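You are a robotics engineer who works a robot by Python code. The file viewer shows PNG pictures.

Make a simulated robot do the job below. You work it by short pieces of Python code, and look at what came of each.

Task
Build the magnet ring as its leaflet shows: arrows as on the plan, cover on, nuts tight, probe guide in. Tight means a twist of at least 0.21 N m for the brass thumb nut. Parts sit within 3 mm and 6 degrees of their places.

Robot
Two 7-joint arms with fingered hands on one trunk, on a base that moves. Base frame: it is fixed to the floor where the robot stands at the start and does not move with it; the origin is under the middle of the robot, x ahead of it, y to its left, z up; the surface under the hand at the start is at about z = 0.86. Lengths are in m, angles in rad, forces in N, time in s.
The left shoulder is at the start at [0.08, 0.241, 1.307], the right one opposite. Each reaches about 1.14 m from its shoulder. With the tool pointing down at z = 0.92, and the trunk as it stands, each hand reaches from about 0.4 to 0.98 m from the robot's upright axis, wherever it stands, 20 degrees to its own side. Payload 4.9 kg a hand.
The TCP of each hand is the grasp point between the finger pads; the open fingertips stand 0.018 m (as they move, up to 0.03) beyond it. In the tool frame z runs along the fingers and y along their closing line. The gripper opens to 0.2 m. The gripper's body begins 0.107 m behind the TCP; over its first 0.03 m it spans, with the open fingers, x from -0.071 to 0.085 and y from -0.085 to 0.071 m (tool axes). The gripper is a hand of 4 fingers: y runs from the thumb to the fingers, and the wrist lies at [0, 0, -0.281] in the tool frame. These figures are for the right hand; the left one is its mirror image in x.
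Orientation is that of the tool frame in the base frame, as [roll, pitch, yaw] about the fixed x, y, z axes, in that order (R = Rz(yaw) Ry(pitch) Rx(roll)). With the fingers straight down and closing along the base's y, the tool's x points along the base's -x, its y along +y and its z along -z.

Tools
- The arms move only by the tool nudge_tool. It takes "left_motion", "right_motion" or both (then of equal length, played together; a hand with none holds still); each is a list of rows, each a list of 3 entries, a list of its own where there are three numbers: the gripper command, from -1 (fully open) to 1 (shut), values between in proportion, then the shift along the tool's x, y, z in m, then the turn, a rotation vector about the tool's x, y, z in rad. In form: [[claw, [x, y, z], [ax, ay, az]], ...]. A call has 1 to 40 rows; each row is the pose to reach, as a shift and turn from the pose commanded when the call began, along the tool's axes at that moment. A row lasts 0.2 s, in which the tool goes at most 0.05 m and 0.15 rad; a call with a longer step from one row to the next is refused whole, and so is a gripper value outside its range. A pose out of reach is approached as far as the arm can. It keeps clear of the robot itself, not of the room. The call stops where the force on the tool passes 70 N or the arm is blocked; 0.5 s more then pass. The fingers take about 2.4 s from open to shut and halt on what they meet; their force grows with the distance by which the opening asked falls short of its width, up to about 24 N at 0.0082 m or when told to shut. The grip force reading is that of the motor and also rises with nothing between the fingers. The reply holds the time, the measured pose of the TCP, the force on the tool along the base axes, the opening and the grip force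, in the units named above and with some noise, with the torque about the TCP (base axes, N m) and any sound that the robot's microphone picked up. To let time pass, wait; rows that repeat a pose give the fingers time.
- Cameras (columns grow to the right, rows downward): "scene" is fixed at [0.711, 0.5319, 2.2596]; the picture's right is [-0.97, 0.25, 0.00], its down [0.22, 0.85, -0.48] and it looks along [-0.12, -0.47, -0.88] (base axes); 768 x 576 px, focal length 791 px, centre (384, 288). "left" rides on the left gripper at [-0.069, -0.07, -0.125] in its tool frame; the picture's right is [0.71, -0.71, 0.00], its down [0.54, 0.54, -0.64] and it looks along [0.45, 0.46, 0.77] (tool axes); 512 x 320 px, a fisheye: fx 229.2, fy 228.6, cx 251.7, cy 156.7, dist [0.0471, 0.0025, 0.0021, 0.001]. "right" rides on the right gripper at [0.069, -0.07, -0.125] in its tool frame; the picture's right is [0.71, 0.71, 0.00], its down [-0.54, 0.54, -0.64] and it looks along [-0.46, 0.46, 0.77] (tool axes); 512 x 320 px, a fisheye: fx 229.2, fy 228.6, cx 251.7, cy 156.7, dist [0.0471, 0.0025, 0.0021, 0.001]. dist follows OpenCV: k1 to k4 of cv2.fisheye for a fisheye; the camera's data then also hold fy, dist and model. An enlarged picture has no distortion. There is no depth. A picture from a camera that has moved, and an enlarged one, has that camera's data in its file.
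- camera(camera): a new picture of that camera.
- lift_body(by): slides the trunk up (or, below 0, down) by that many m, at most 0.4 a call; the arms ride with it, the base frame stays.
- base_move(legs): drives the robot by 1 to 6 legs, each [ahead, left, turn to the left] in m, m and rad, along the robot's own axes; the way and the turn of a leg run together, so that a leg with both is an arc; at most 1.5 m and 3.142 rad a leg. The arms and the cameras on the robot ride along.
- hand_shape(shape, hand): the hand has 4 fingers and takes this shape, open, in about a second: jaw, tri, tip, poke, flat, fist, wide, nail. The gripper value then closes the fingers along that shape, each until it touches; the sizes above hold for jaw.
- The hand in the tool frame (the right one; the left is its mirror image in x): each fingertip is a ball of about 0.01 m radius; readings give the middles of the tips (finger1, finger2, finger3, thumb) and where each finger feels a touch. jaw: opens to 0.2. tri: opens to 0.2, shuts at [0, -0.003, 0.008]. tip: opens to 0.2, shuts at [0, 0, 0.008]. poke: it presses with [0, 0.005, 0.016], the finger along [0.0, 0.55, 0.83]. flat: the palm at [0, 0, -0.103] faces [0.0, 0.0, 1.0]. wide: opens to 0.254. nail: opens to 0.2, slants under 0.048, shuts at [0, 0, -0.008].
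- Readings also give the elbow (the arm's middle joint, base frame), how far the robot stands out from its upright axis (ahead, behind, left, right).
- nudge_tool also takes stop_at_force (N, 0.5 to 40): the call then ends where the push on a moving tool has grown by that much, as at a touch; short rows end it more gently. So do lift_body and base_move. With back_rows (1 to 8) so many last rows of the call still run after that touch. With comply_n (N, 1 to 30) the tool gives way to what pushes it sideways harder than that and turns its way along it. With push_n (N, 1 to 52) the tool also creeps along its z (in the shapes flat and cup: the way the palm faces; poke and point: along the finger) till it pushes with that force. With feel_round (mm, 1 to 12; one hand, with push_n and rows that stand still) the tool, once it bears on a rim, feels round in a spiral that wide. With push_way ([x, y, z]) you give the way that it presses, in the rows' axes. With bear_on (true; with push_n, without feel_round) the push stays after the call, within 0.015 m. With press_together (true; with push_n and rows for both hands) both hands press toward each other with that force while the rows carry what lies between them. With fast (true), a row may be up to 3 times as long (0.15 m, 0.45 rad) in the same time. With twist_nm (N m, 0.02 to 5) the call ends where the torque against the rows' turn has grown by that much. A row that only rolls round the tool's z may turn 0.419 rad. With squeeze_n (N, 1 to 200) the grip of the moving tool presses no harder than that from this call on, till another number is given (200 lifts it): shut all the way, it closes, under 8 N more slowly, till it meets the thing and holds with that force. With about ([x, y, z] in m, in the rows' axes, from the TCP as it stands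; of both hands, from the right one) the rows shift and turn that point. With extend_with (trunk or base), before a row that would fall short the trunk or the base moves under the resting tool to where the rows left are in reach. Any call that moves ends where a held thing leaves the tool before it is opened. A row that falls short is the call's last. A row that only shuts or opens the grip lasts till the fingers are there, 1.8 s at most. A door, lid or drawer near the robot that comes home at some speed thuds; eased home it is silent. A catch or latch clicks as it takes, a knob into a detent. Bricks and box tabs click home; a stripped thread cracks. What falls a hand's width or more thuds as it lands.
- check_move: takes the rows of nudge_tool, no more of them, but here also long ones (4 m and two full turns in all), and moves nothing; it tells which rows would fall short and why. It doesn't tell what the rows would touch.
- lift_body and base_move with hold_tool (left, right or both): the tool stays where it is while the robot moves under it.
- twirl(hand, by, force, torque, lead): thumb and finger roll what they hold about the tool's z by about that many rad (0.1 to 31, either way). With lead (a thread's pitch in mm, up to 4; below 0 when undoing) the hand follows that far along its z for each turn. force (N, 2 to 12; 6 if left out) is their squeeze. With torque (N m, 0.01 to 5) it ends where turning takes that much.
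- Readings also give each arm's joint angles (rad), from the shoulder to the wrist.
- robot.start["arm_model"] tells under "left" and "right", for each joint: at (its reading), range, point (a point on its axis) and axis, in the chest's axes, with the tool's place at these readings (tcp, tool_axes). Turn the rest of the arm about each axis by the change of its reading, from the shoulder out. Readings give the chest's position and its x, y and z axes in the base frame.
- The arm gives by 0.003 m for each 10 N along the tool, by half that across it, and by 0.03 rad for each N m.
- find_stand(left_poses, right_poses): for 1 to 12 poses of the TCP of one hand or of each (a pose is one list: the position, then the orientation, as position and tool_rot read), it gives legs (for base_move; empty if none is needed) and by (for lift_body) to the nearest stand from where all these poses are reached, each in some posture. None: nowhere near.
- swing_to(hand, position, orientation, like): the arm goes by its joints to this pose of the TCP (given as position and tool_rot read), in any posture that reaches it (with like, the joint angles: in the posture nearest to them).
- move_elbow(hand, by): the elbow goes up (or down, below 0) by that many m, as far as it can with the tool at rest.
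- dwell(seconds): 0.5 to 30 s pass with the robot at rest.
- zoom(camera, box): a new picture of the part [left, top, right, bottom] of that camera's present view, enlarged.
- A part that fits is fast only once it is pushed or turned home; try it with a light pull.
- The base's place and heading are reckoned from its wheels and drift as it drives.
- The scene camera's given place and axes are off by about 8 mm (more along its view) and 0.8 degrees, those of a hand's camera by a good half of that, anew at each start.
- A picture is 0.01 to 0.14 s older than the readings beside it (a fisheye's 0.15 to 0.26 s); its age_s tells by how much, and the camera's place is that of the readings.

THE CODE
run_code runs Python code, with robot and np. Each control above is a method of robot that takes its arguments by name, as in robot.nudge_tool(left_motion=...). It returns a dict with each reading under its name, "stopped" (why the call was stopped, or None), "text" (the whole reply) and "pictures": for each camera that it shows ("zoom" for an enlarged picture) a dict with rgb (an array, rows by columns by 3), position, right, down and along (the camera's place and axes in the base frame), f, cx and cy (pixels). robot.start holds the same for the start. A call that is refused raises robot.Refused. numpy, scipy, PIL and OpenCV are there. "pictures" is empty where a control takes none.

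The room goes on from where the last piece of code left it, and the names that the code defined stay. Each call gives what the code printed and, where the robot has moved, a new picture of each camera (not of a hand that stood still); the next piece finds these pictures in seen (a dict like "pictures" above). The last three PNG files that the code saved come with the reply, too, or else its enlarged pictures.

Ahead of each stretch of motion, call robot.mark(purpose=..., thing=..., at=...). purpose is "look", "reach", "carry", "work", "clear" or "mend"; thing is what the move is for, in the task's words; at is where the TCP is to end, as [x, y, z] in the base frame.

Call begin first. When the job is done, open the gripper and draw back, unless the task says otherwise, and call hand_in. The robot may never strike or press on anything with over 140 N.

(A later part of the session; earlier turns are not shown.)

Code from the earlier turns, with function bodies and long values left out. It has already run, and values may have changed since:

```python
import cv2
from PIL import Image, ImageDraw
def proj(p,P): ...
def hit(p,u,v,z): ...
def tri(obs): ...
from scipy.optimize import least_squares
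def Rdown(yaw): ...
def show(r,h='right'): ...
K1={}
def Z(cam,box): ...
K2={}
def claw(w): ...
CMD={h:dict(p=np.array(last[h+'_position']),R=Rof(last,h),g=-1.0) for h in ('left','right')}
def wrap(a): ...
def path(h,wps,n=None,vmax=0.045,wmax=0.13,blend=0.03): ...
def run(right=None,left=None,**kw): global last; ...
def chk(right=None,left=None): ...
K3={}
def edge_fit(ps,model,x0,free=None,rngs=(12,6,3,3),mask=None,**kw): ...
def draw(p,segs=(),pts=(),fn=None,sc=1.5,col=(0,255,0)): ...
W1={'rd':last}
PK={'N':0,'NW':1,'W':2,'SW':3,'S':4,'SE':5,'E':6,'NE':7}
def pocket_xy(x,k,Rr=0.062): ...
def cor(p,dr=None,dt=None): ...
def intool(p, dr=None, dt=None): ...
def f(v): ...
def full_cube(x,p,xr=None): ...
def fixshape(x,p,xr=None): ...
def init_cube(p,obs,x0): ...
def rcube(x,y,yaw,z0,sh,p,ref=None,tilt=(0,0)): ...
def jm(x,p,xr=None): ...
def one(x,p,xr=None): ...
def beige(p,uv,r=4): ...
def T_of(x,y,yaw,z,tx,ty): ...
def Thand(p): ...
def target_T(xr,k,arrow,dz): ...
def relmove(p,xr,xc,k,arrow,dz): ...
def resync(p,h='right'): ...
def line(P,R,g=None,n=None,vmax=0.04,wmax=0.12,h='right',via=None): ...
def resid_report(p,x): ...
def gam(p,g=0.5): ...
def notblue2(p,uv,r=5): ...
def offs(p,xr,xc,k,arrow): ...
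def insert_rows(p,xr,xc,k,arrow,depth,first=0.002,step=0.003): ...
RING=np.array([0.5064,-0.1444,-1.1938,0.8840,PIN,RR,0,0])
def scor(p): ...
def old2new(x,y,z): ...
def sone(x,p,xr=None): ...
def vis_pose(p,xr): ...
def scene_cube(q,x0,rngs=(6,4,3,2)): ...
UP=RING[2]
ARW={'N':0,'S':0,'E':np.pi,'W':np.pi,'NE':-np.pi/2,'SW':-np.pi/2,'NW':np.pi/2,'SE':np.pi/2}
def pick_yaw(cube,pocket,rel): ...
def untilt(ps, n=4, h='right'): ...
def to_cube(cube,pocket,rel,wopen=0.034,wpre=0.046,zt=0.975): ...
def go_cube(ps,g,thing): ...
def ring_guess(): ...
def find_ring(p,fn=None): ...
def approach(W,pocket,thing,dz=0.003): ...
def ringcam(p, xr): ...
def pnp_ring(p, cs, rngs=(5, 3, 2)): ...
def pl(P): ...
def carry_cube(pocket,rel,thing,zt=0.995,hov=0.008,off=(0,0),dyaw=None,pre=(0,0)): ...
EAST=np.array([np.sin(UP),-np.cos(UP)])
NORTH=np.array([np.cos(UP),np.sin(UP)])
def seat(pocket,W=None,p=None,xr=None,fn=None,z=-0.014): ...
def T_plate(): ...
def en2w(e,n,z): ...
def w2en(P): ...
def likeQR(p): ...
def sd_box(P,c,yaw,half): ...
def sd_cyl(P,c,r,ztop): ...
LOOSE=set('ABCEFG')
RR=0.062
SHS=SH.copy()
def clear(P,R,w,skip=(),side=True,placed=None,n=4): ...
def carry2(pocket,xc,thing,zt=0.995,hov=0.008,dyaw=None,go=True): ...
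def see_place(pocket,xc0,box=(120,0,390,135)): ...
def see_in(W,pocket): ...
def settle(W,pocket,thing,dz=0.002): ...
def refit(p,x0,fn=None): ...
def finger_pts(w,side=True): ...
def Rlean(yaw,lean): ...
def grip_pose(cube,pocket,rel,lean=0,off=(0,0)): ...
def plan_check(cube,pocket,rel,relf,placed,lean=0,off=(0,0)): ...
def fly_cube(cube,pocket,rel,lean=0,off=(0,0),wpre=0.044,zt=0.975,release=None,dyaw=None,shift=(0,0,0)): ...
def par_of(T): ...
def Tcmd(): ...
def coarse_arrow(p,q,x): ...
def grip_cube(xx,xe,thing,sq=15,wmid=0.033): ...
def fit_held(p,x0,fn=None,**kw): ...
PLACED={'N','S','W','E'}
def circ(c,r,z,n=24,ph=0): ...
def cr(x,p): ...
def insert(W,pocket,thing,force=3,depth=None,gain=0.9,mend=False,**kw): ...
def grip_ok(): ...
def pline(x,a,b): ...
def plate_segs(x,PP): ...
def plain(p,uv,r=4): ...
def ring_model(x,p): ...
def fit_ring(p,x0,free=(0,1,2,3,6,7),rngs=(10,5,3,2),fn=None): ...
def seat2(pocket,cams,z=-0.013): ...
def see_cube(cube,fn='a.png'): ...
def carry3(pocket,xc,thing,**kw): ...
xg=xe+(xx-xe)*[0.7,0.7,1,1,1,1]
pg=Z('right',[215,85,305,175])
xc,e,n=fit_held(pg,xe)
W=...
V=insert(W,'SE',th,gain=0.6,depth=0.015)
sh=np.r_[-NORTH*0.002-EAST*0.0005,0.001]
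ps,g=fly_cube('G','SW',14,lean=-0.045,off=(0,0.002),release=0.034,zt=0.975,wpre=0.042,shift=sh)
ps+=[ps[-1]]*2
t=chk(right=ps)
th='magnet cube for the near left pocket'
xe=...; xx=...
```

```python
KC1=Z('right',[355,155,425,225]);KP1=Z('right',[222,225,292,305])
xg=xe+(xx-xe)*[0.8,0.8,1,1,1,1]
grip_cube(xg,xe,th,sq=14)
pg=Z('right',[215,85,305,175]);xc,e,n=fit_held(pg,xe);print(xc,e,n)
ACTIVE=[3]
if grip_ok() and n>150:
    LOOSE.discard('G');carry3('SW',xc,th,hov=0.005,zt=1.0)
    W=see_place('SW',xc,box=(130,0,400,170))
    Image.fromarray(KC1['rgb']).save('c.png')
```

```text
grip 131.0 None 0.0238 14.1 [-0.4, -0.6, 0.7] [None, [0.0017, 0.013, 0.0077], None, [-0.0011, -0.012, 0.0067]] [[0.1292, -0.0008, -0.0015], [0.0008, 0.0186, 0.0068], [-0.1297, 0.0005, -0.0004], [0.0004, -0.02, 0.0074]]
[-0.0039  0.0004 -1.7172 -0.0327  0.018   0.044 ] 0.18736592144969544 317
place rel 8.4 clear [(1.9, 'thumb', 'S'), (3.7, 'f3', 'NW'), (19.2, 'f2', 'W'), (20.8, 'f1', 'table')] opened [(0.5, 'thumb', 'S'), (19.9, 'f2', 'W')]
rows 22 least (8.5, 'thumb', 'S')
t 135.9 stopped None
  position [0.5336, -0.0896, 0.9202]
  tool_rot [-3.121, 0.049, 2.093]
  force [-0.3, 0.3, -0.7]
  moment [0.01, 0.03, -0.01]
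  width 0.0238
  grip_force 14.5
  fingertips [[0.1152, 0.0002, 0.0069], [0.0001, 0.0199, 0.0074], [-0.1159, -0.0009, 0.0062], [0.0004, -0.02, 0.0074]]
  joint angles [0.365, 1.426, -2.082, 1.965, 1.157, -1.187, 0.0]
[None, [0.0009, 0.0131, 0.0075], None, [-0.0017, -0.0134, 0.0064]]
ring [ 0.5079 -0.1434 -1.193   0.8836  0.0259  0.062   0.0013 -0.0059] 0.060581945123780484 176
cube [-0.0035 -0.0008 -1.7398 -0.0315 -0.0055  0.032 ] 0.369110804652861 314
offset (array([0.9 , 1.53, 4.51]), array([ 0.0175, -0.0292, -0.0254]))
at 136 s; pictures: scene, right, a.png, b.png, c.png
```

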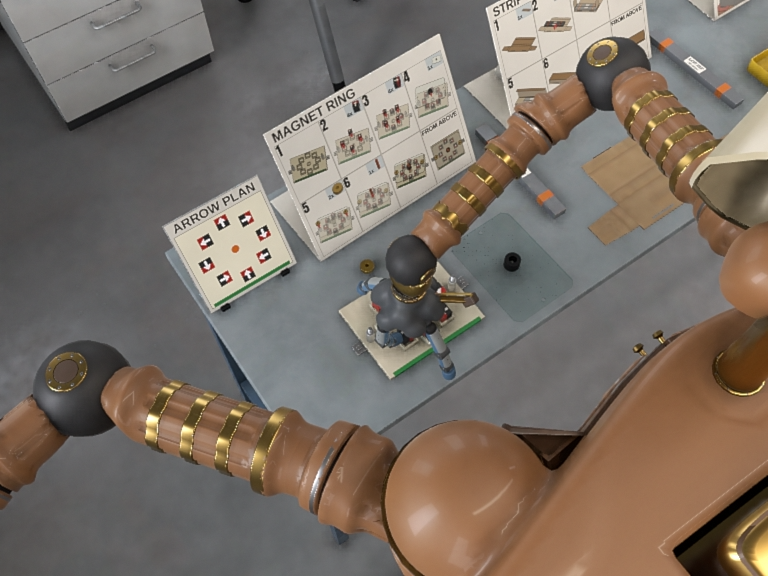

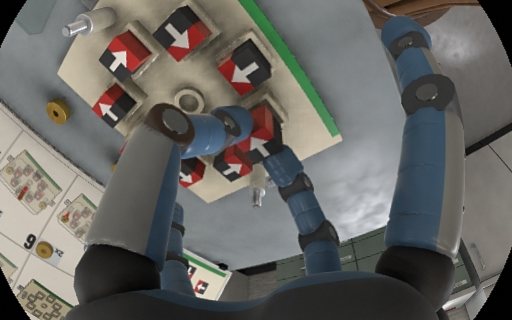

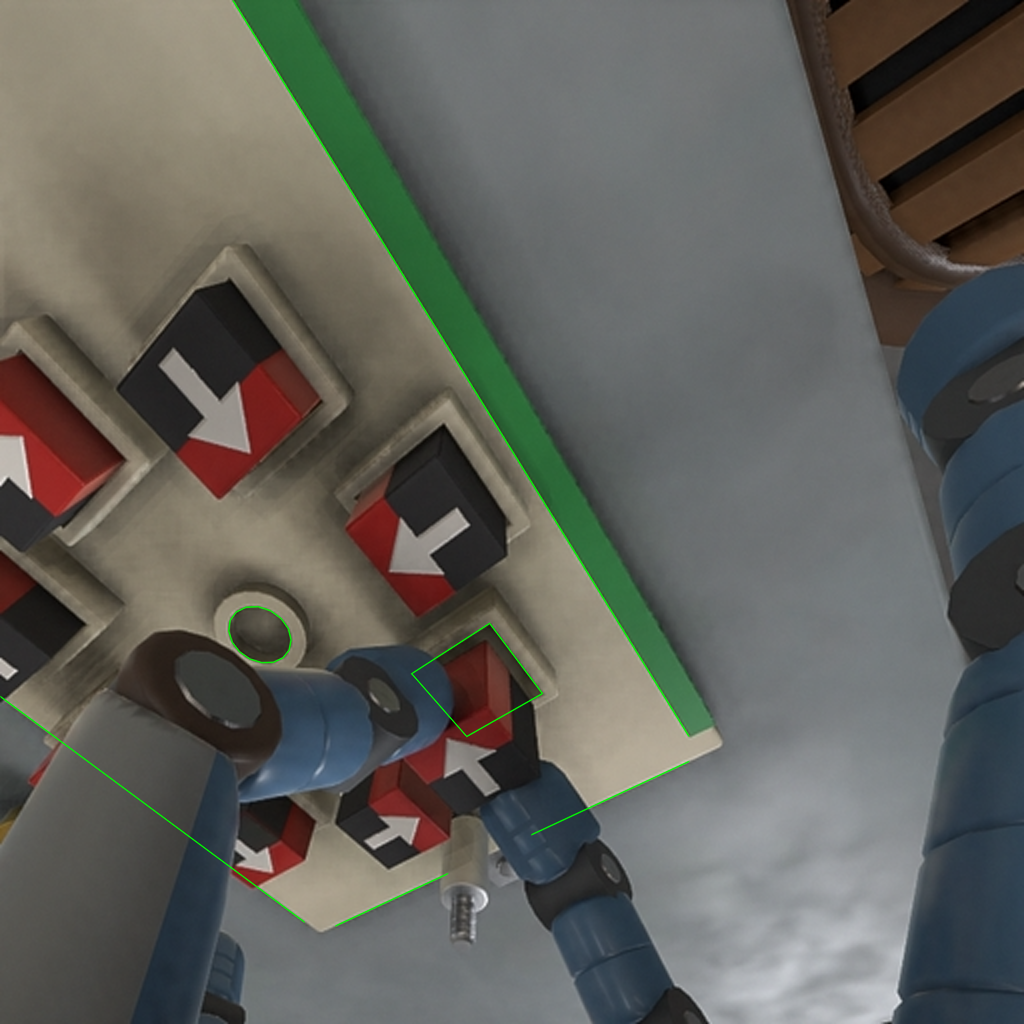

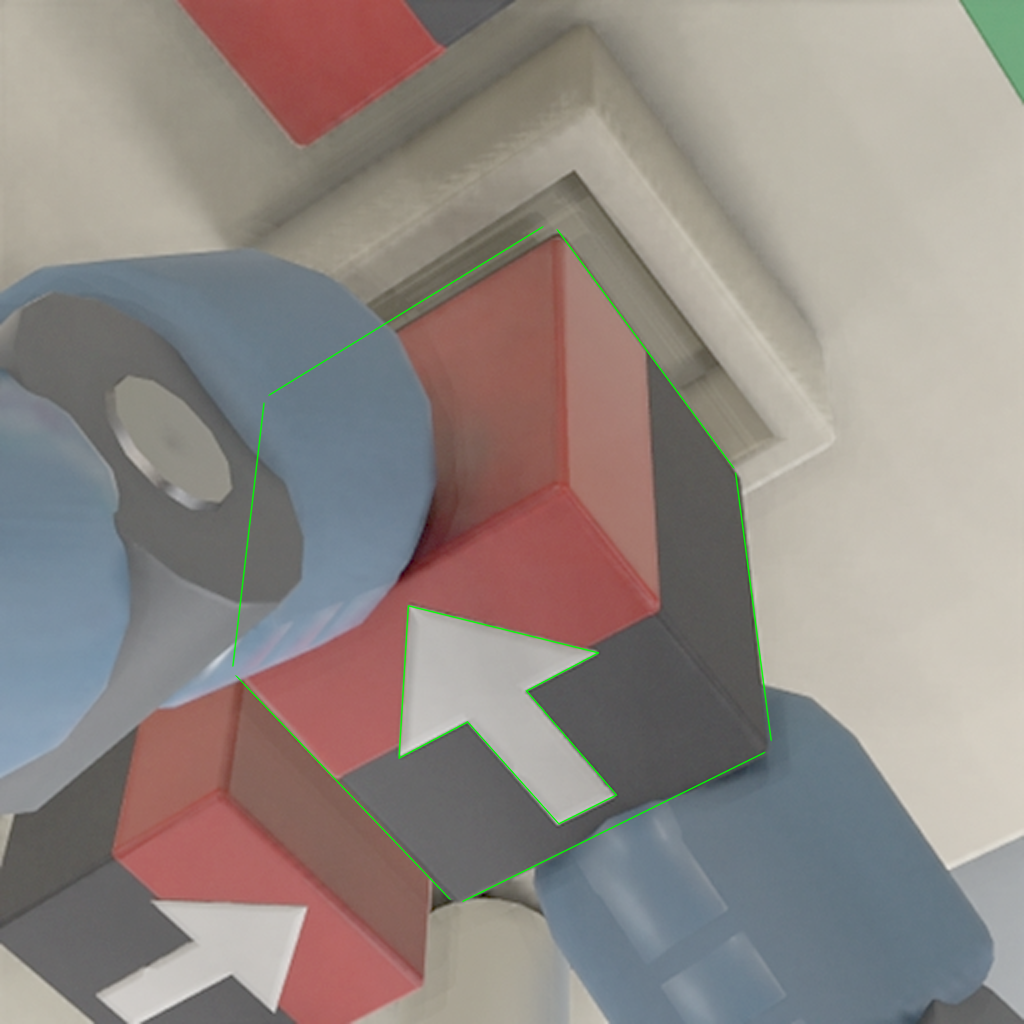

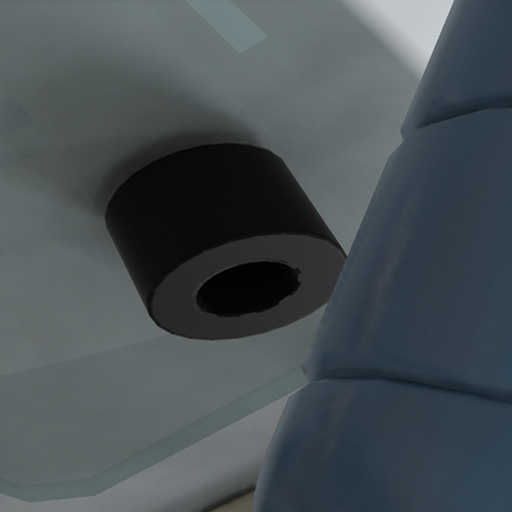

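```python
x,e,n=refit(W['hand'],xc);q=gam(intool(W['hand']))
x,e,n=edge_fit(q,one,x,rngs=(3,2,2),mask=notblue2,step=3,trim=0.05,thr=4);print(x,e,n);W['xc']=x
draw(q,one(x,q),fn='c.png');o,a=offs(W['plate'],W['xr'],x,PK['SW'],ARW['SW']);print(o,a)
if e<0.25 and np.abs(o[:2]).max()<3: V=insert(W,'SW',th,gain=0.65,depth=0.015)
```

```text
[-0.0026  0.001  -1.7361 -0.033   0.0264  0.0324] 0.20323617990505083 314
[-1.06  2.16  2.98] [ 0.0122  0.0022 -0.021 ]
t 138.2 stopped stopped in row 8 (right hand): the force on the tool changed by as much as was asked; the commanded pose now lies on the row's line, as far along as the tool got
  position [0.5323, -0.0897, 0.9042]
  tool_rot [-3.113, 0.032, 2.115]
  force [-1.1, 0.7, -1.1]
  moment [-0.01, 0.01, -0.05]
  width 0.0238
  grip_force 13.7
  fingertips [[0.1152, 0.0002, 0.0069], [0.0001, 0.0199, 0.0074], [-0.1159, -0.0009, 0.0062], [0.0004, -0.02, 0.0074]]
  joint angles [0.356, 1.405, -2.096, 1.934, 1.162, -1.18, -0.04]
[None, [0.0004, 0.013, 0.0068], None, [-0.0014, -0.0127, 0.0072]]
ring [ 0.5069 -0.1422 -1.1932  0.8838  0.0259  0.062   0.0012 -0.0063] 0.056381091801930544 168
cube [-0.0027  0.001  -1.7339 -0.033   0.0264  0.0324] 0.15814338855327692 137
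offset (array([  0.25,   0.34, -11.86]), array([-0.0037, -0.0069,  0.0034]))
vis [ 0.5319 -0.0894  0.9052] cmd [ 0.5323 -0.0897  0.9042]
at 138 s; pictures: scene, right, c.png, a.png, b.png
```

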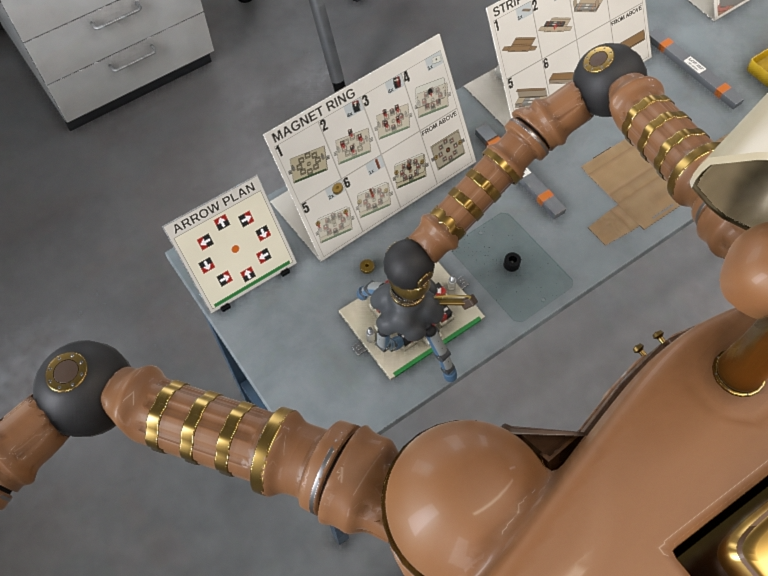

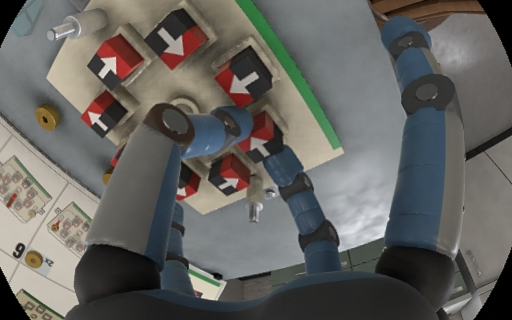

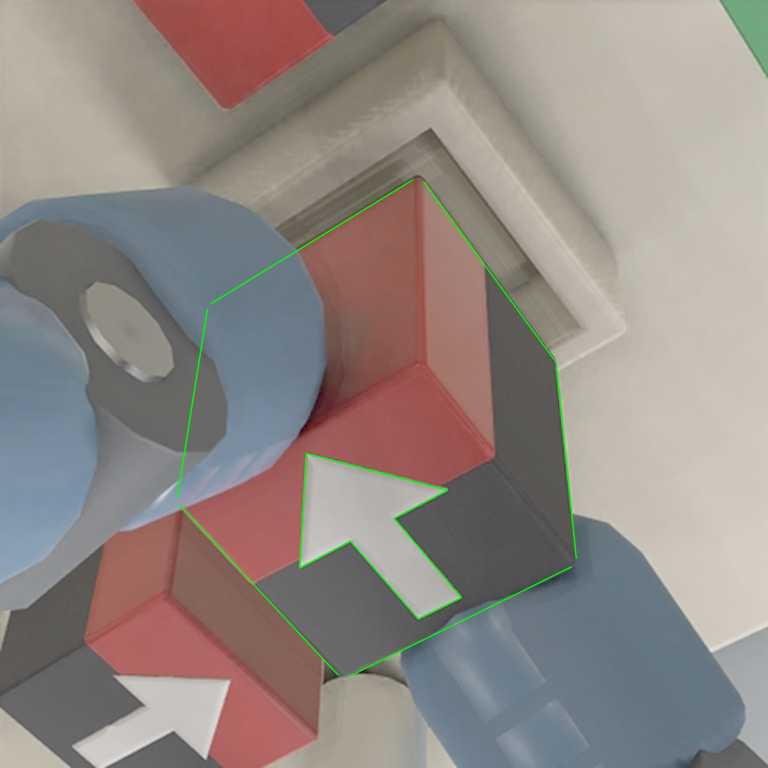

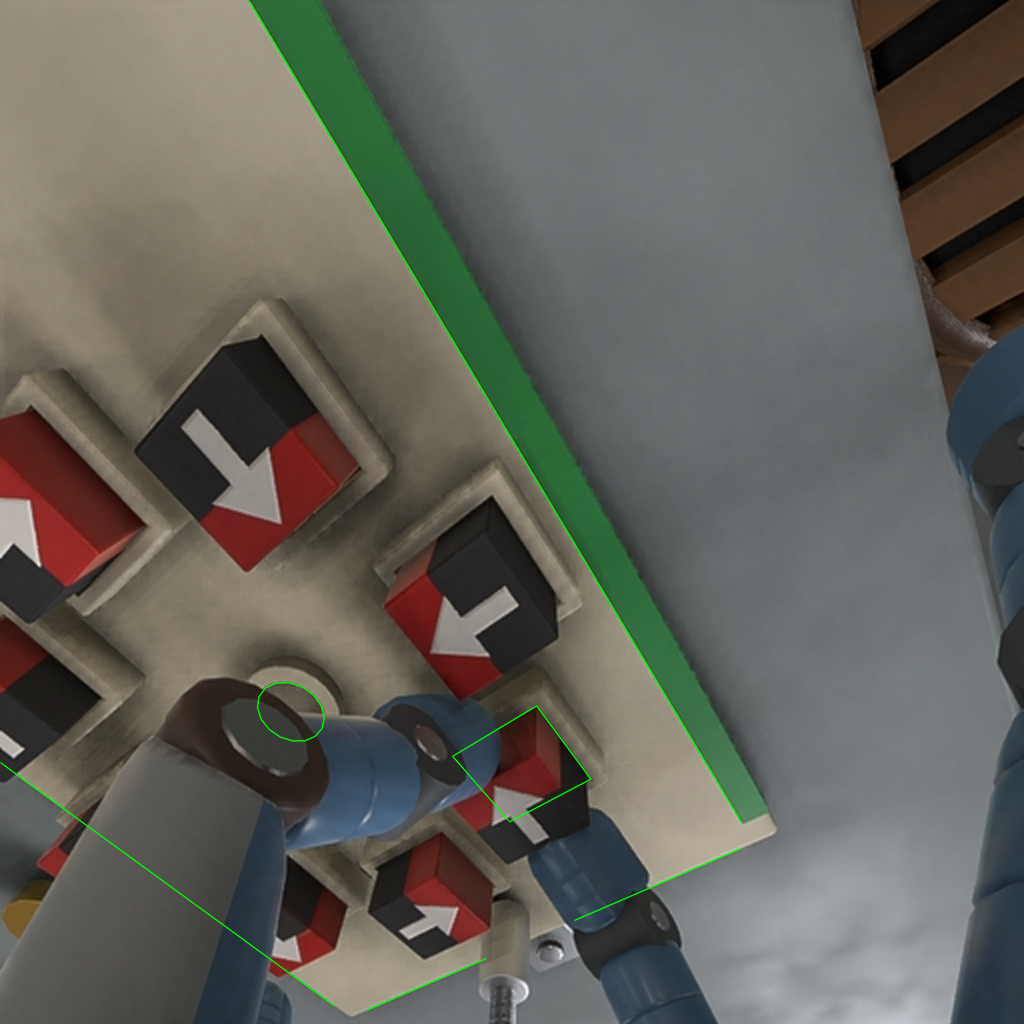

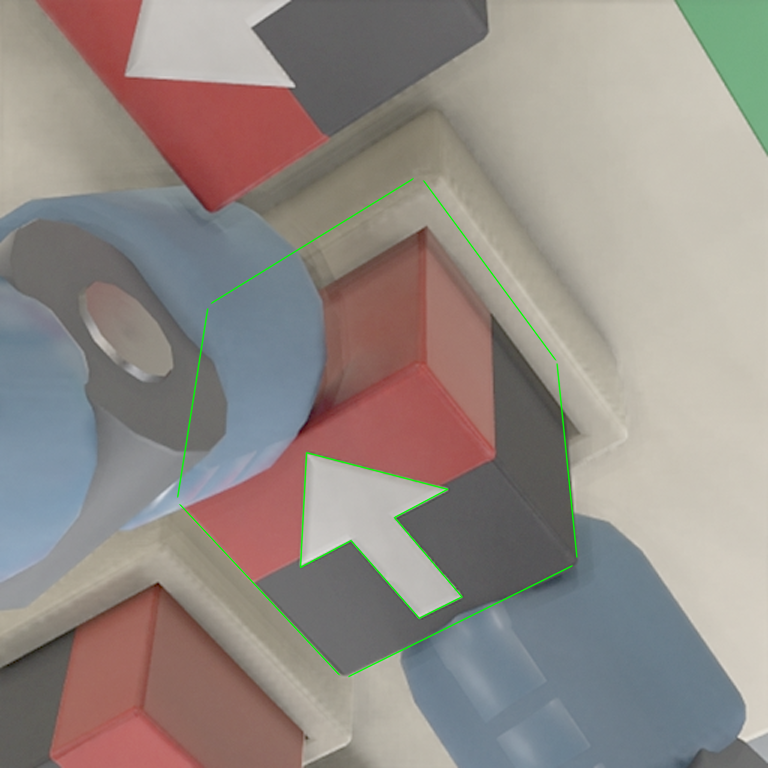

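```python
ACTIVE=list(range(8))
QL=pnp_ring(K3['l_plate'],{'SW':(165,206),'S':(112,263),'SE':(125,316),'NW':(322,220),'N':(324,277),'NE':(269,326),'W':(254,189)})
QR=pnp_ring(K1['r_plate'],{'SE':(276,209),'S':(342,237),'SW':(350,302),'W':(304,361),'NW':(231,386),'N':(168,364),'NE':(151,307)})
ACTIVE=[]
QS=scor(K2['s_plate']);QCV=likeQR(K1['r_cover']);QC=scor(K2['s_cover']);QFG=likeQR(K1['r_FG'])
for nm,o in {'W stud top':[(QS,184.5,348.5),(QL,304,175),(QR,354,428)],'E stud top':[(QS,552,116.5),(QL,185,424),(QR,173,229)],'knob':[(QC,373,259),(QCV,241,309)],'holeN':[(QC,219,133),(QCV,135,402)],'holeS':[(QC,520,455),(QCV,357,173)]}.items():
    X,e=tri(o);print(nm,w2en(X),np.round(e,4))
KS1=Z('scene',[470,215,530,260]);KS2=Z('scene',[515,275,575,320])
Image.fromarray(KS1['rgb']).save('a.png');Image.fromarray(KS2['rgb']).save('b.png')
KW=Z('right',[232,165,284,217]);Image.fromarray(KW['rgb']).save('c.png')
```

```text
[ 0.5178 -0.1343 -1.1897  0.8815  0.0259  0.062   0.0043 -0.0009] 0.2507896810995177 391
[ 0.506  -0.1354 -1.1986  0.8856  0.0259  0.062   0.0032  0.0067] 0.15724133239594146 316
W stud top [-0.0987 -0.0001  0.9193] [0.0005 0.0006 0.0005]
E stud top [0.0986 0.0003 0.9173] [0.0006 0.0005 0.0003]
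knob [ 0.2344 -0.026   0.8881] [0. 0.]
holeN [0.2327 0.0718 0.8629] [0.0006 0.0006]
holeS [ 0.236  -0.1257  0.8627] [0. 0.]
at 138 s; pictures: a.png, b.png, c.png
```

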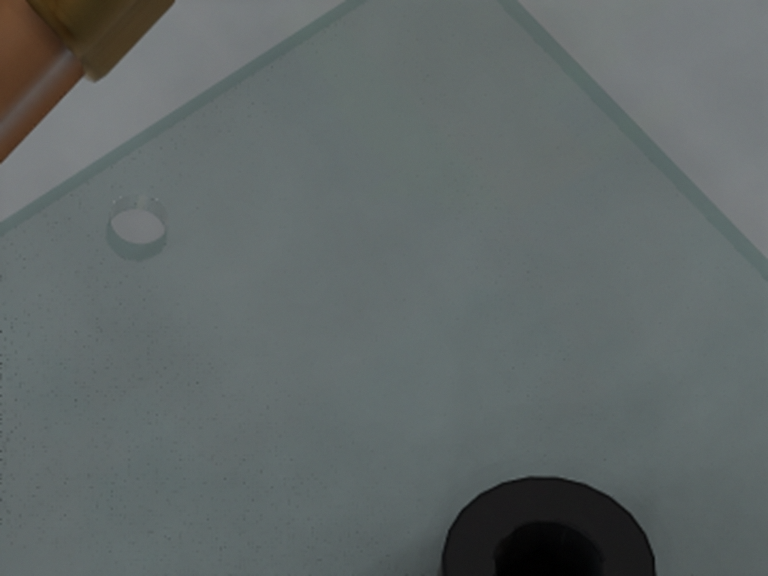

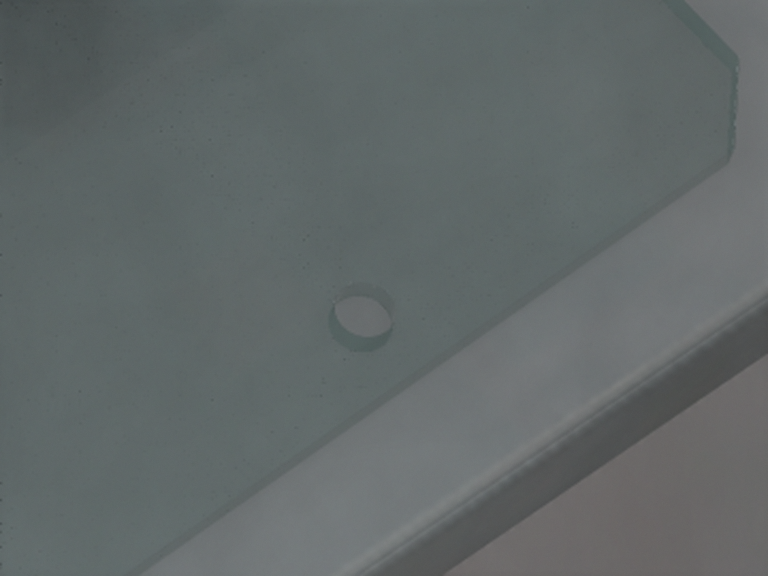

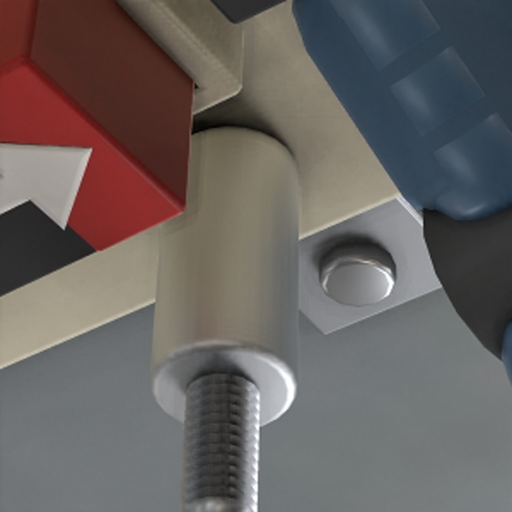

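```python
STUD=0.0987
KW2=Z('right',[225,165,290,230]);qw=ringcam(KW2,V['xr']);Image.fromarray(KW2['rgb']).save('c.png')
q=ringcam(KW,V['xr']);ax=en2w(-STUD,0,0)
def on_axis(q,u,v,ax):
    zs=np.arange(0.85,0.97,0.0001);uv=proj(q,np.c_[np.tile(ax[:2],(len(zs),1)),zs]);i=np.argmin(np.hypot(uv[:,0]-u,uv[:,1]-v));return zs[i],uv[i]
z,uv=on_axis(q,224,388,ax);d=(np.r_[ax[:2],z]-q['position'])@q['along'];print('spacer top',z,uv,'dia',146*d/q['f'],'stud',76*d/q['f'])
qa,qb=scor(KS1),scor(KS2)
hN=hit(qa,137,227,0.8645);hS=hit(qb,362,317,0.8645);print(w2en(hN),w2en(hS),np.linalg.norm(hN-hS),np.linalg.norm(hit(qb,330,317,0.8645)-hit(qb,394,317,0.8645)))
print('knob top dia',np.linalg.norm(hit(QC,334,259,0.889)-hit(QC,413,264,0.889)),'inner',np.linalg.norm(hit(QC,354,260,0.889)-hit(QC,394,262,0.889)))
kc=(hN+hS)/2;print('knob top z',on_axis(QC,373,260,kc),on_axis(cor(KC1),248,286,kc),'bottom',on_axis(QC,369,286,kc))
print([w2en(hit(QC,u,v,0.8645)) for u,v in ((84,187),(318,38),(355,42),(660,358),(659,396),(419,560),(380,555),(80,222))])
COVYAW=np.arctan2(*(hN-hS)[[1,0]]);print(np.degrees(COVYAW-UP),w2en(kc))
```

```text
spacer top 0.9021999999999942 [222.5507 388.0116] dia 0.015616247438442699 stud 0.008129005515901679
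[0.2319 0.0716 0.8645] [ 0.2351 -0.1261  0.8645] 0.19771440705453466 0.010019149614629894
knob top dia 0.0332594523866373 inner 0.01684291006285112
knob top z (np.float64(0.8896999999999956), array([373.8606, 260.1892])) (np.float64(0.8878999999999958), array([253.537 , 282.6074])) bottom (np.float64(0.868399999999998), array([367.1935, 285.5879]))
[array([0.1667, 0.0839, 0.8645]), array([0.2988, 0.0855, 0.8645]), array([0.3108, 0.0743, 0.8645]), array([ 0.3138, -0.1251,  0.8645]), array([ 0.3012, -0.1386,  0.8645]), array([ 0.1693, -0.1395,  0.8645]), array([ 0.1577, -0.1284,  0.8645]), array([0.1544, 0.0708, 0.8645])]
0.9212930750384495 [ 0.2335 -0.0273  0.8645]
at 138 s; pictures: c.png
```

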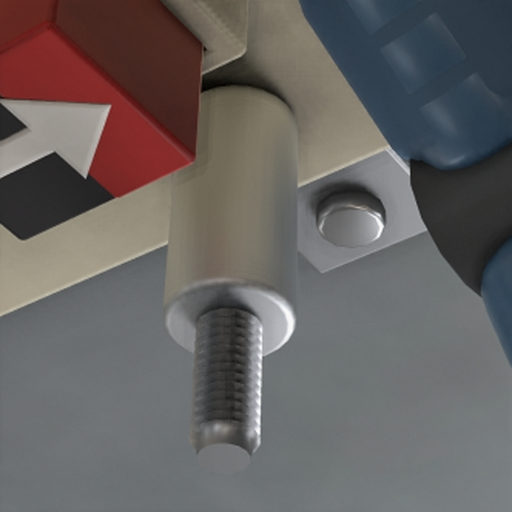

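```python
q=intool(W1['full']);im=cv2.resize(W1['full']['rgb'],None,fx=2,fy=2)
for a in range(0,360,15):
    P=np.array([STUD*np.cos(np.radians(a)),STUD*np.sin(np.radians(a)),-0.025]);u,v=proj(q,P)[0]*2
    cv2.circle(im,(int(u),int(v)),9,(255,255,0),1);cv2.putText(im,str(a),(int(u)+8,int(v)-8),0,0.45,(255,0,255),1)
Image.fromarray(im).save('a.png')
```

```text
at 138 s; pictures: a.png
```

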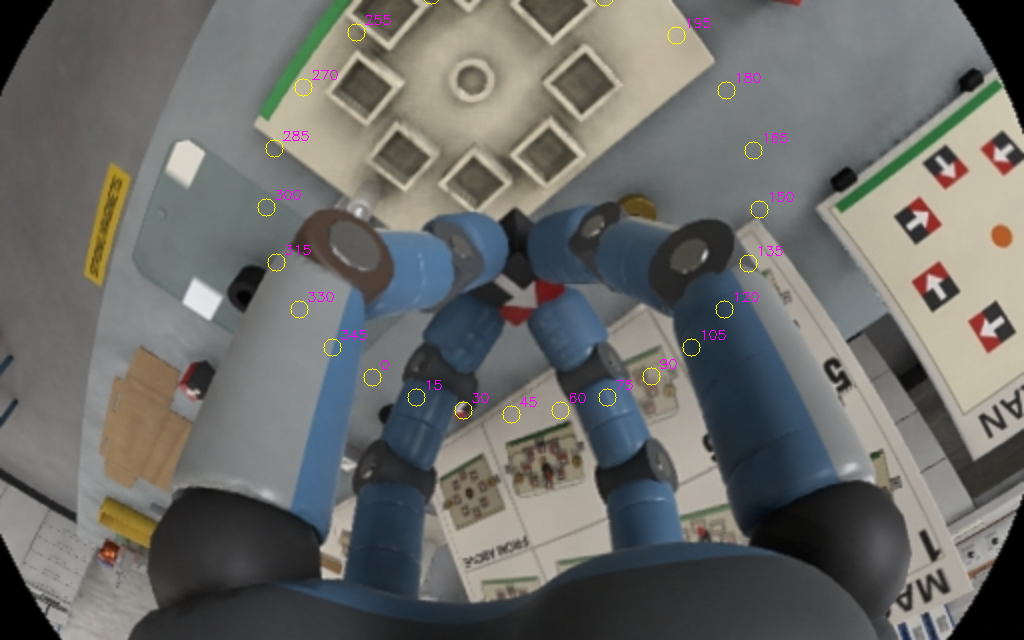

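```python
CMD['right']['p'],CMD['right']['R']=V['vis'];PLACED.add('SW')
c=CMD['right'];p1=c['p']+np.r_[-EAST*0.001+NORTH*0.0007,0.001]
first=[(p1,c['R'],claw(0.034))]*2;keep=dict(c);c['g']=claw(0.034);c['p']=p1
ps=untilt(path('right',[(np.r_[p1[:2],0.945],None,None),(np.r_[p1[:2]+EAST*0.02,0.98],None,claw(0.05))],vmax=0.035,blend=0.015),n=5);c.update(keep)
robot.mark(purpose='clear',thing='magnet cube in the near left pocket',at=ps[-1][0].tolist())
r=run(right=first+ps);print(r['stopped'],r['right_force'])
KNOB=np.r_[kc[:2],0.8905]
robot.mark(purpose='reach',thing='cover (by its knob)',at=KNOB.tolist())
r=robot.hand_shape(shape='jaw',hand='right');last=r;CMD['right']['g']=-1.0
KR=Z('right',[130,0,400,150])
p0=CMD['right']['p'].copy()
ps=path('right',[(np.r_[p0[:2]*0.2+KNOB[:2]*0.8,0.975],COVYAW,claw(0.07)),(np.r_[KNOB[:2],0.95],None,claw(0.056)),(KNOB,None,None)],vmax=0.036,blend=0.02);ps+=[ps[-1]]*3
r=run(right=ps);show(r)
KG={'c':Z('right',[215,85,305,175]),'near':Z('right',[335,18,391,74]),'far':Z('right',[160,162,212,214]),'full':Z('right',[100,0,420,250])}
Image.fromarray(Z('scene',[345,255,495,368])['rgb']).save('a.png');Image.fromarray(KG['c']['rgb']).save('b.png');Image.fromarray(KG['full']['rgb']).save('c.png')
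```

```text
None [0.7, 1.0, -0.3]
t 144.4 stopped None
  position [0.2802, -0.206, 0.8874]
  tool_rot [3.134, 0.0, 1.967]
  force [-0.5, -0.1, -0.1]
  moment [0.01, -0.06, 0.01]
  width 0.0569
  grip_force 0.2
  fingertips [[0.0325, 0.0005, 0.0058], [-0.0001, 0.0315, 0.0054], [-0.0318, -0.0003, 0.0062], [-0.0002, -0.037, 0.0068]]
  joint angles [0.934, 1.491, -2.241, 2.009, 1.164, -1.007, -0.387]
at 144 s; pictures: scene, right, a.png, b.png, c.png
```

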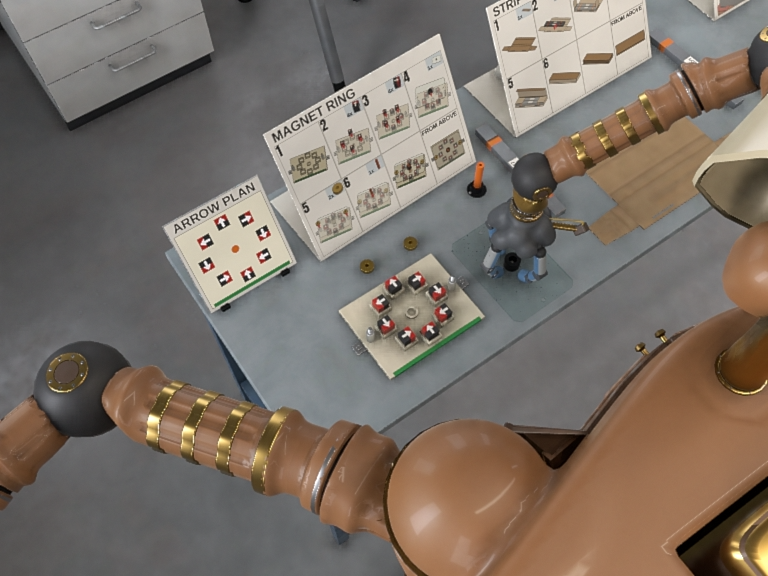

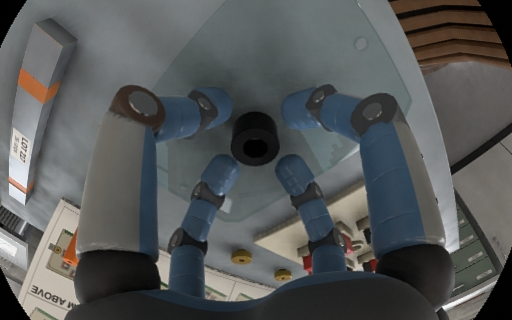

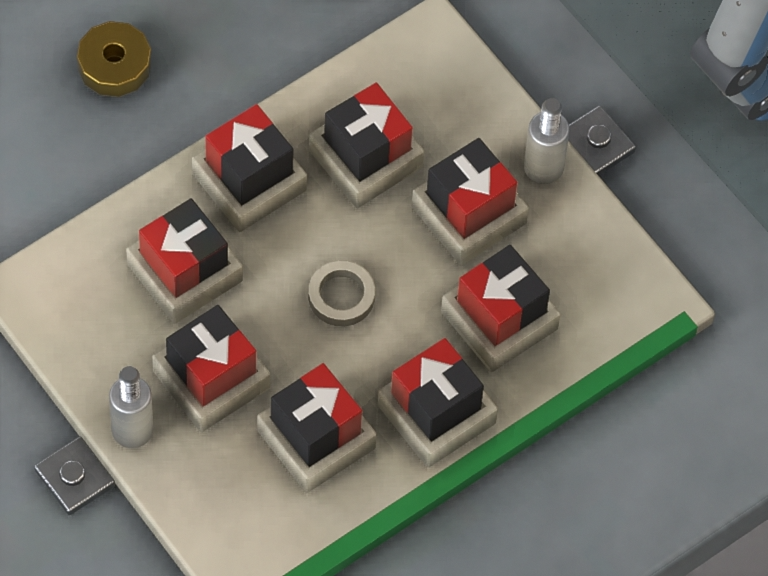

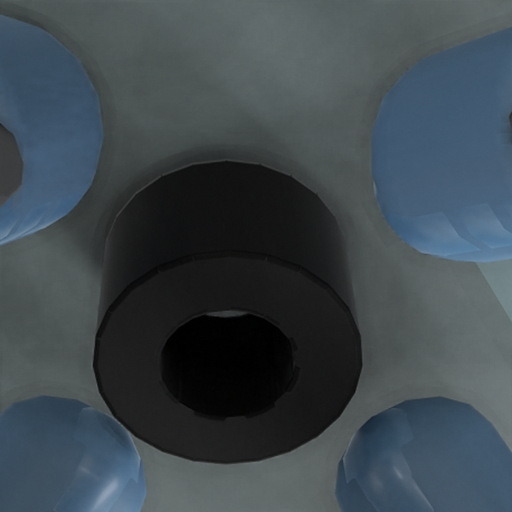

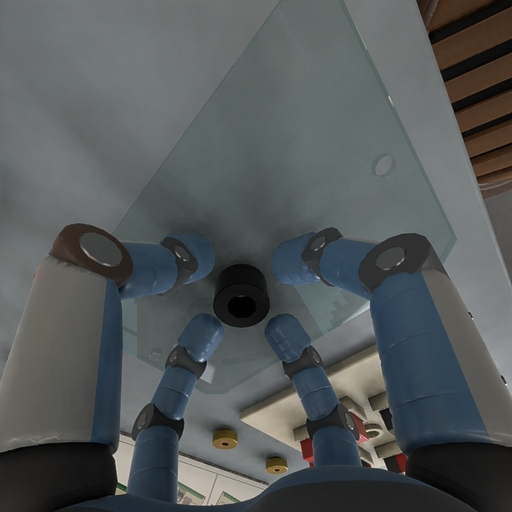

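```python
ps_=Z('scene',[345,255,495,368]);q=scor(ps_)
for k in PK:
    c=pocket_xy(RING,PK[k],RR);x0=np.array([c[0],c[1],UP+ARW[k],RING[3]-0.0133])
    x,e,n=edge_fit(q,lambda x,p:rcube(*x,SHS,p)[-7:],x0,free=[0,1,2],rngs=(6,4,2),step=2);d=x[:2]-c
    print(k,(np.array([d@EAST,d@NORTH])*1000).round(1),round(np.degrees(wrap(x[2]-x0[2])),1),round(e,2),end=' | ')
print()
def cyl_sil(c,r,z0,z1,p,n=32,ref=None,inner=None):
    """silhouette of an upright cylinder seen from above: far half of the top, near half of the foot, two sides"""
    cr=c if ref is None else ref;v=p['position'][:2]-np.array(cr[:2]);a0=np.arctan2(v[1],v[0]);h=np.arccos(min(0.99,0.0165/np.linalg.norm(v)))
    def arc(a,b,z,r,m): t=np.linspace(a,b,m+1);P=np.c_[c[0]+r*np.cos(t),c[1]+r*np.sin(t),np.full(m+1,z)];return list(zip(P[:-1],P[1:]))
    S=arc(a0+h,a0+2*np.pi-h,z1,r,n//2)+arc(a0-h,a0+h,z0,r,n//2)
    for s in (-1,1): S.append((np.array([c[0]+r*np.cos(a0+s*h),c[1]+r*np.sin(a0+s*h),z0]),np.array([c[0]+r*np.cos(a0+s*h),c[1]+r*np.sin(a0+s*h),z1])))
    return np.array(S)
def knob_model(x,p,xr=None):
    xr=x if xr is None else xr
    return cyl_sil(x[:2],x[4],x[2]-x[3],x[2],p,ref=xr[:2])
q=gam(intool(KG['c']));c=hit(q,228,358,-0.001)
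xk,e,n=edge_fit(q,knob_model,[c[0],c[1],-0.001,0.022,0.0166],free=[0,1,2,3],rngs=(14,8,4,3),mask=notblue2,step=4);print(xk,e,n)
draw(q,knob_model(xk,q),fn='a.png')
def enh(p,fn,sc=1.5):
    a=p['rgb'].astype(float);m=np.median(a.reshape(-1,3),0);Image.fromarray(np.clip((a-m)*4+128,0,255).astype(np.uint8)).resize((int(512*sc),int(512*sc)),Image.BICUBIC).save(fn)
enh(KG['near'],'b.png',1);enh(KG['far'],'c.png',1)
```

```text
N [0.4 0.6] -0.1 0.08 | NW [-0.6 -0.5] 0.0 0.08 | W [-0.2 -0.4] 0.8 0.07 | SW [-0.3  0.3] 0.6 0.07 | S [-0.5  0.6] -0.1 0.08 | SE [ 0.1 -0.3] 1.2 0.09 | E [0.2 0.4] -0.1 0.14 | NE [ 0.2 -0.2] -1.4 0.11 | 
[-0.0001 -0.0027  0.0016  0.0212  0.0166] 0.31826748170709446 201
at 144 s; pictures: a.png, b.png, c.png
```

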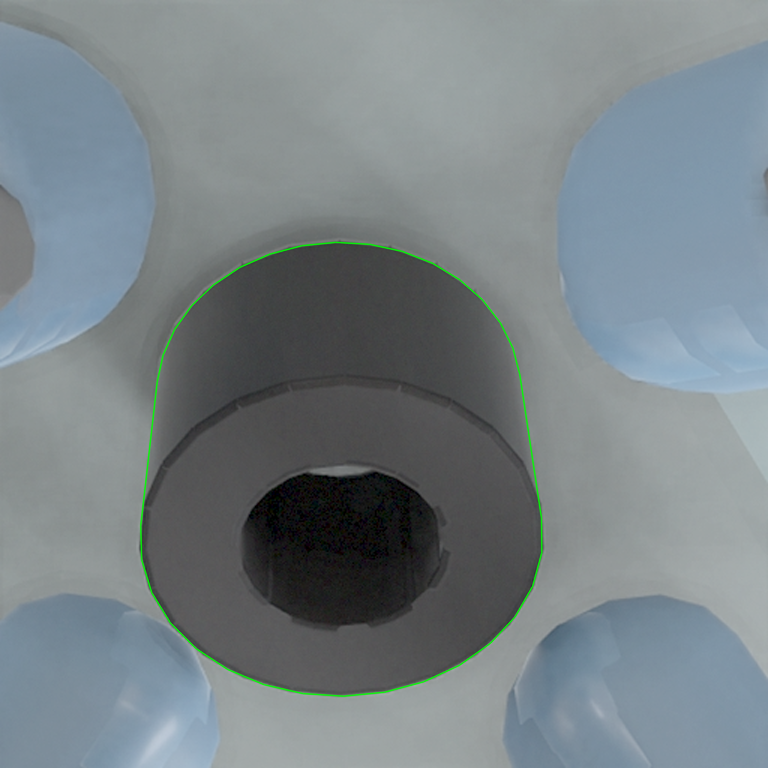

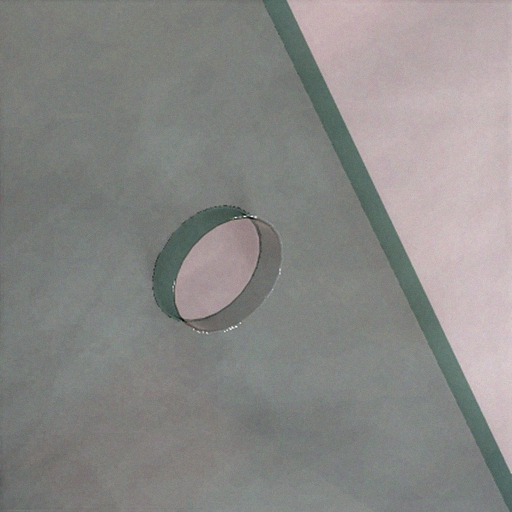

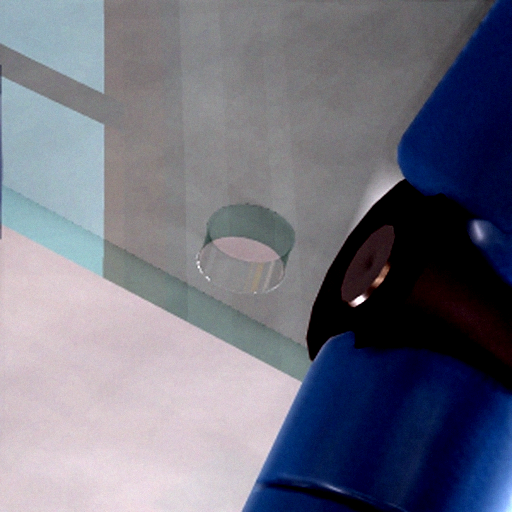

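```python
c=CMD['right'];Rh=c['R']@Rdown(0).T;P=c['p']+Rh@np.array([0,-0.0022,0.002]);R=c['R']
robot.mark(purpose='reach',thing='cover (by its knob)',at=P.tolist())
r=run(right=[(P,R,claw(0.048)),(P,R,claw(0.041)),(P,R,claw(0.041)),(P,R,1.0),(P,R,1.0)],squeeze_n=14);show(r);print(r.get('right_touch'))
def boost(p,k=4):
    q=dict(p);q['raw']=p['rgb'];a=p['rgb'].astype(float);m=np.median(a.reshape(-1,3),0);q['rgb']=np.clip((a-m)*k+128,0,255).astype(np.uint8);return q
CT=0.004
def cover_holes(x,p,xr=None):
    # x,y,yaw,z (underside centre), tilts
    S=[]
    for s in (-1,1):
        for z in (0,x[6]): S+=list(circ([s*0.09885,0],x[7],z,n=16))
    T=T_of(*x[:6]);return np.array(S)@T[:3,:3].T+T[:3,3]
def cover_model(x,p,xr=None):
    xr=x if xr is None else xr;T=T_of(*x[:6])
    if p.get('part')=='knob':
        c=T[:3,:3]@[0,0,x[6]]+T[:3,3];S=cyl_sil([0,0],0.0166,x[6],x[6]+0.0212,dict(position=np.linalg.inv(T_of(*xr[:6]))[:3]@np.r_[p['position'],1]));return S@T[:3,:3].T+T[:3,3]
    return cover_holes(x,p)
qn,qf=boost(intool(KG['near'])),boost(intool(KG['far']))
def f(v): T=T_of(*v,0,0);return np.r_[proj(qn,(T@[-0.09885,0,0,1])[:3])[0]-[206,263],proj(qf,(T@[0.09885,0,0,1])[:3])[0]-[251,233],proj(qn,(T@[-0.09885,0,CT,1])[:3])[0]-[228,274],proj(qf,(T@[0.09885,0,CT,1])[:3])[0]-[241,266]]
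s=least_squares(f,[0,-0.0027,0,-0.0236],x_scale=0.01);print(s.x,s.fun.round(1))
qk=gam(intool(KG['c']));qk['part']='knob'
xv0,e,n=edge_fit([qn,qf,qk],cover_model,[*s.x,0,0,CT,0.005],free=[0,1,2,3,5,6,7],rngs=(8,5,3,2),mask=notblue2,step=3);print(xv0,e,n)
def cover_pics(): return {'c':Z('right',[215,85,305,175]),'near':Z('right',[335,18,391,74]),'far':Z('right',[160,162,212,214])}
def fit_cover(K,x0,free=(0,1,2,3,5),rngs=(20,12,6,3,2),show=True):
    qn,qf=boost(intool(K['near'])),boost(intool(K['far']));qk=gam(intool(K['c']));qk['part']='knob'
    x,e,n=edge_fit([qk],cover_model,x0,free=[0,1,3],rngs=(20,12,6,3),mask=notblue2,step=3)
    x,e,n=edge_fit([qn,qf,qk],cover_model,x,free=list(free),rngs=rngs[1:],mask=notblue2,step=3)
    if show: Image.fromarray(np.hstack([draw(q,cover_model(x,q),sc=1) for q in (qn,qf,qk)])).save('a.png')
    return x,e,n
KH=cover_pics();x0=xv0.copy();x0[[0,1,3]]+=[0,0.0022,-0.002]
xv,e,n=fit_cover(KH,x0);print(xv,e,n)
```

```text
t 146.1 stopped None
  position [0.2786, -0.2067, 0.8883]
  tool_rot [3.137, 0.002, 1.967]
  force [-0.8, -0.2, 0.2]
  moment [-0.01, 0.02, -0.01]
  width 0.0414
  grip_force 14.3
  fingertips [[0.0246, 0.0, 0.005], [-0.0004, 0.0226, 0.0046], [-0.0249, -0.0002, 0.0057], [0.0004, -0.0251, 0.0047]]
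  joint angles [0.937, 1.494, -2.241, 2.009, 1.166, -1.005, -0.391]
[[0.0171, -0.0008, 0.0053], [0.0002, 0.0166, 0.0046], [-0.0168, -0.0015, 0.0048], [-0.0001, -0.0179, 0.005]]
[ 0.0009 -0.002  -0.0014 -0.0267] [ 2.4  1.1 -1.   3.5 -2.3 -1.1  0.9 -3.4]
[ 0.0011 -0.0018 -0.001  -0.0273  0.     -0.0004  0.005   0.005 ] 0.6859915513199657 533
[ 0.     -0.0006 -0.0068 -0.0276  0.     -0.0149  0.005   0.005 ] 0.5268990126987325 286
at 146 s; pictures: scene, right, a.png
```

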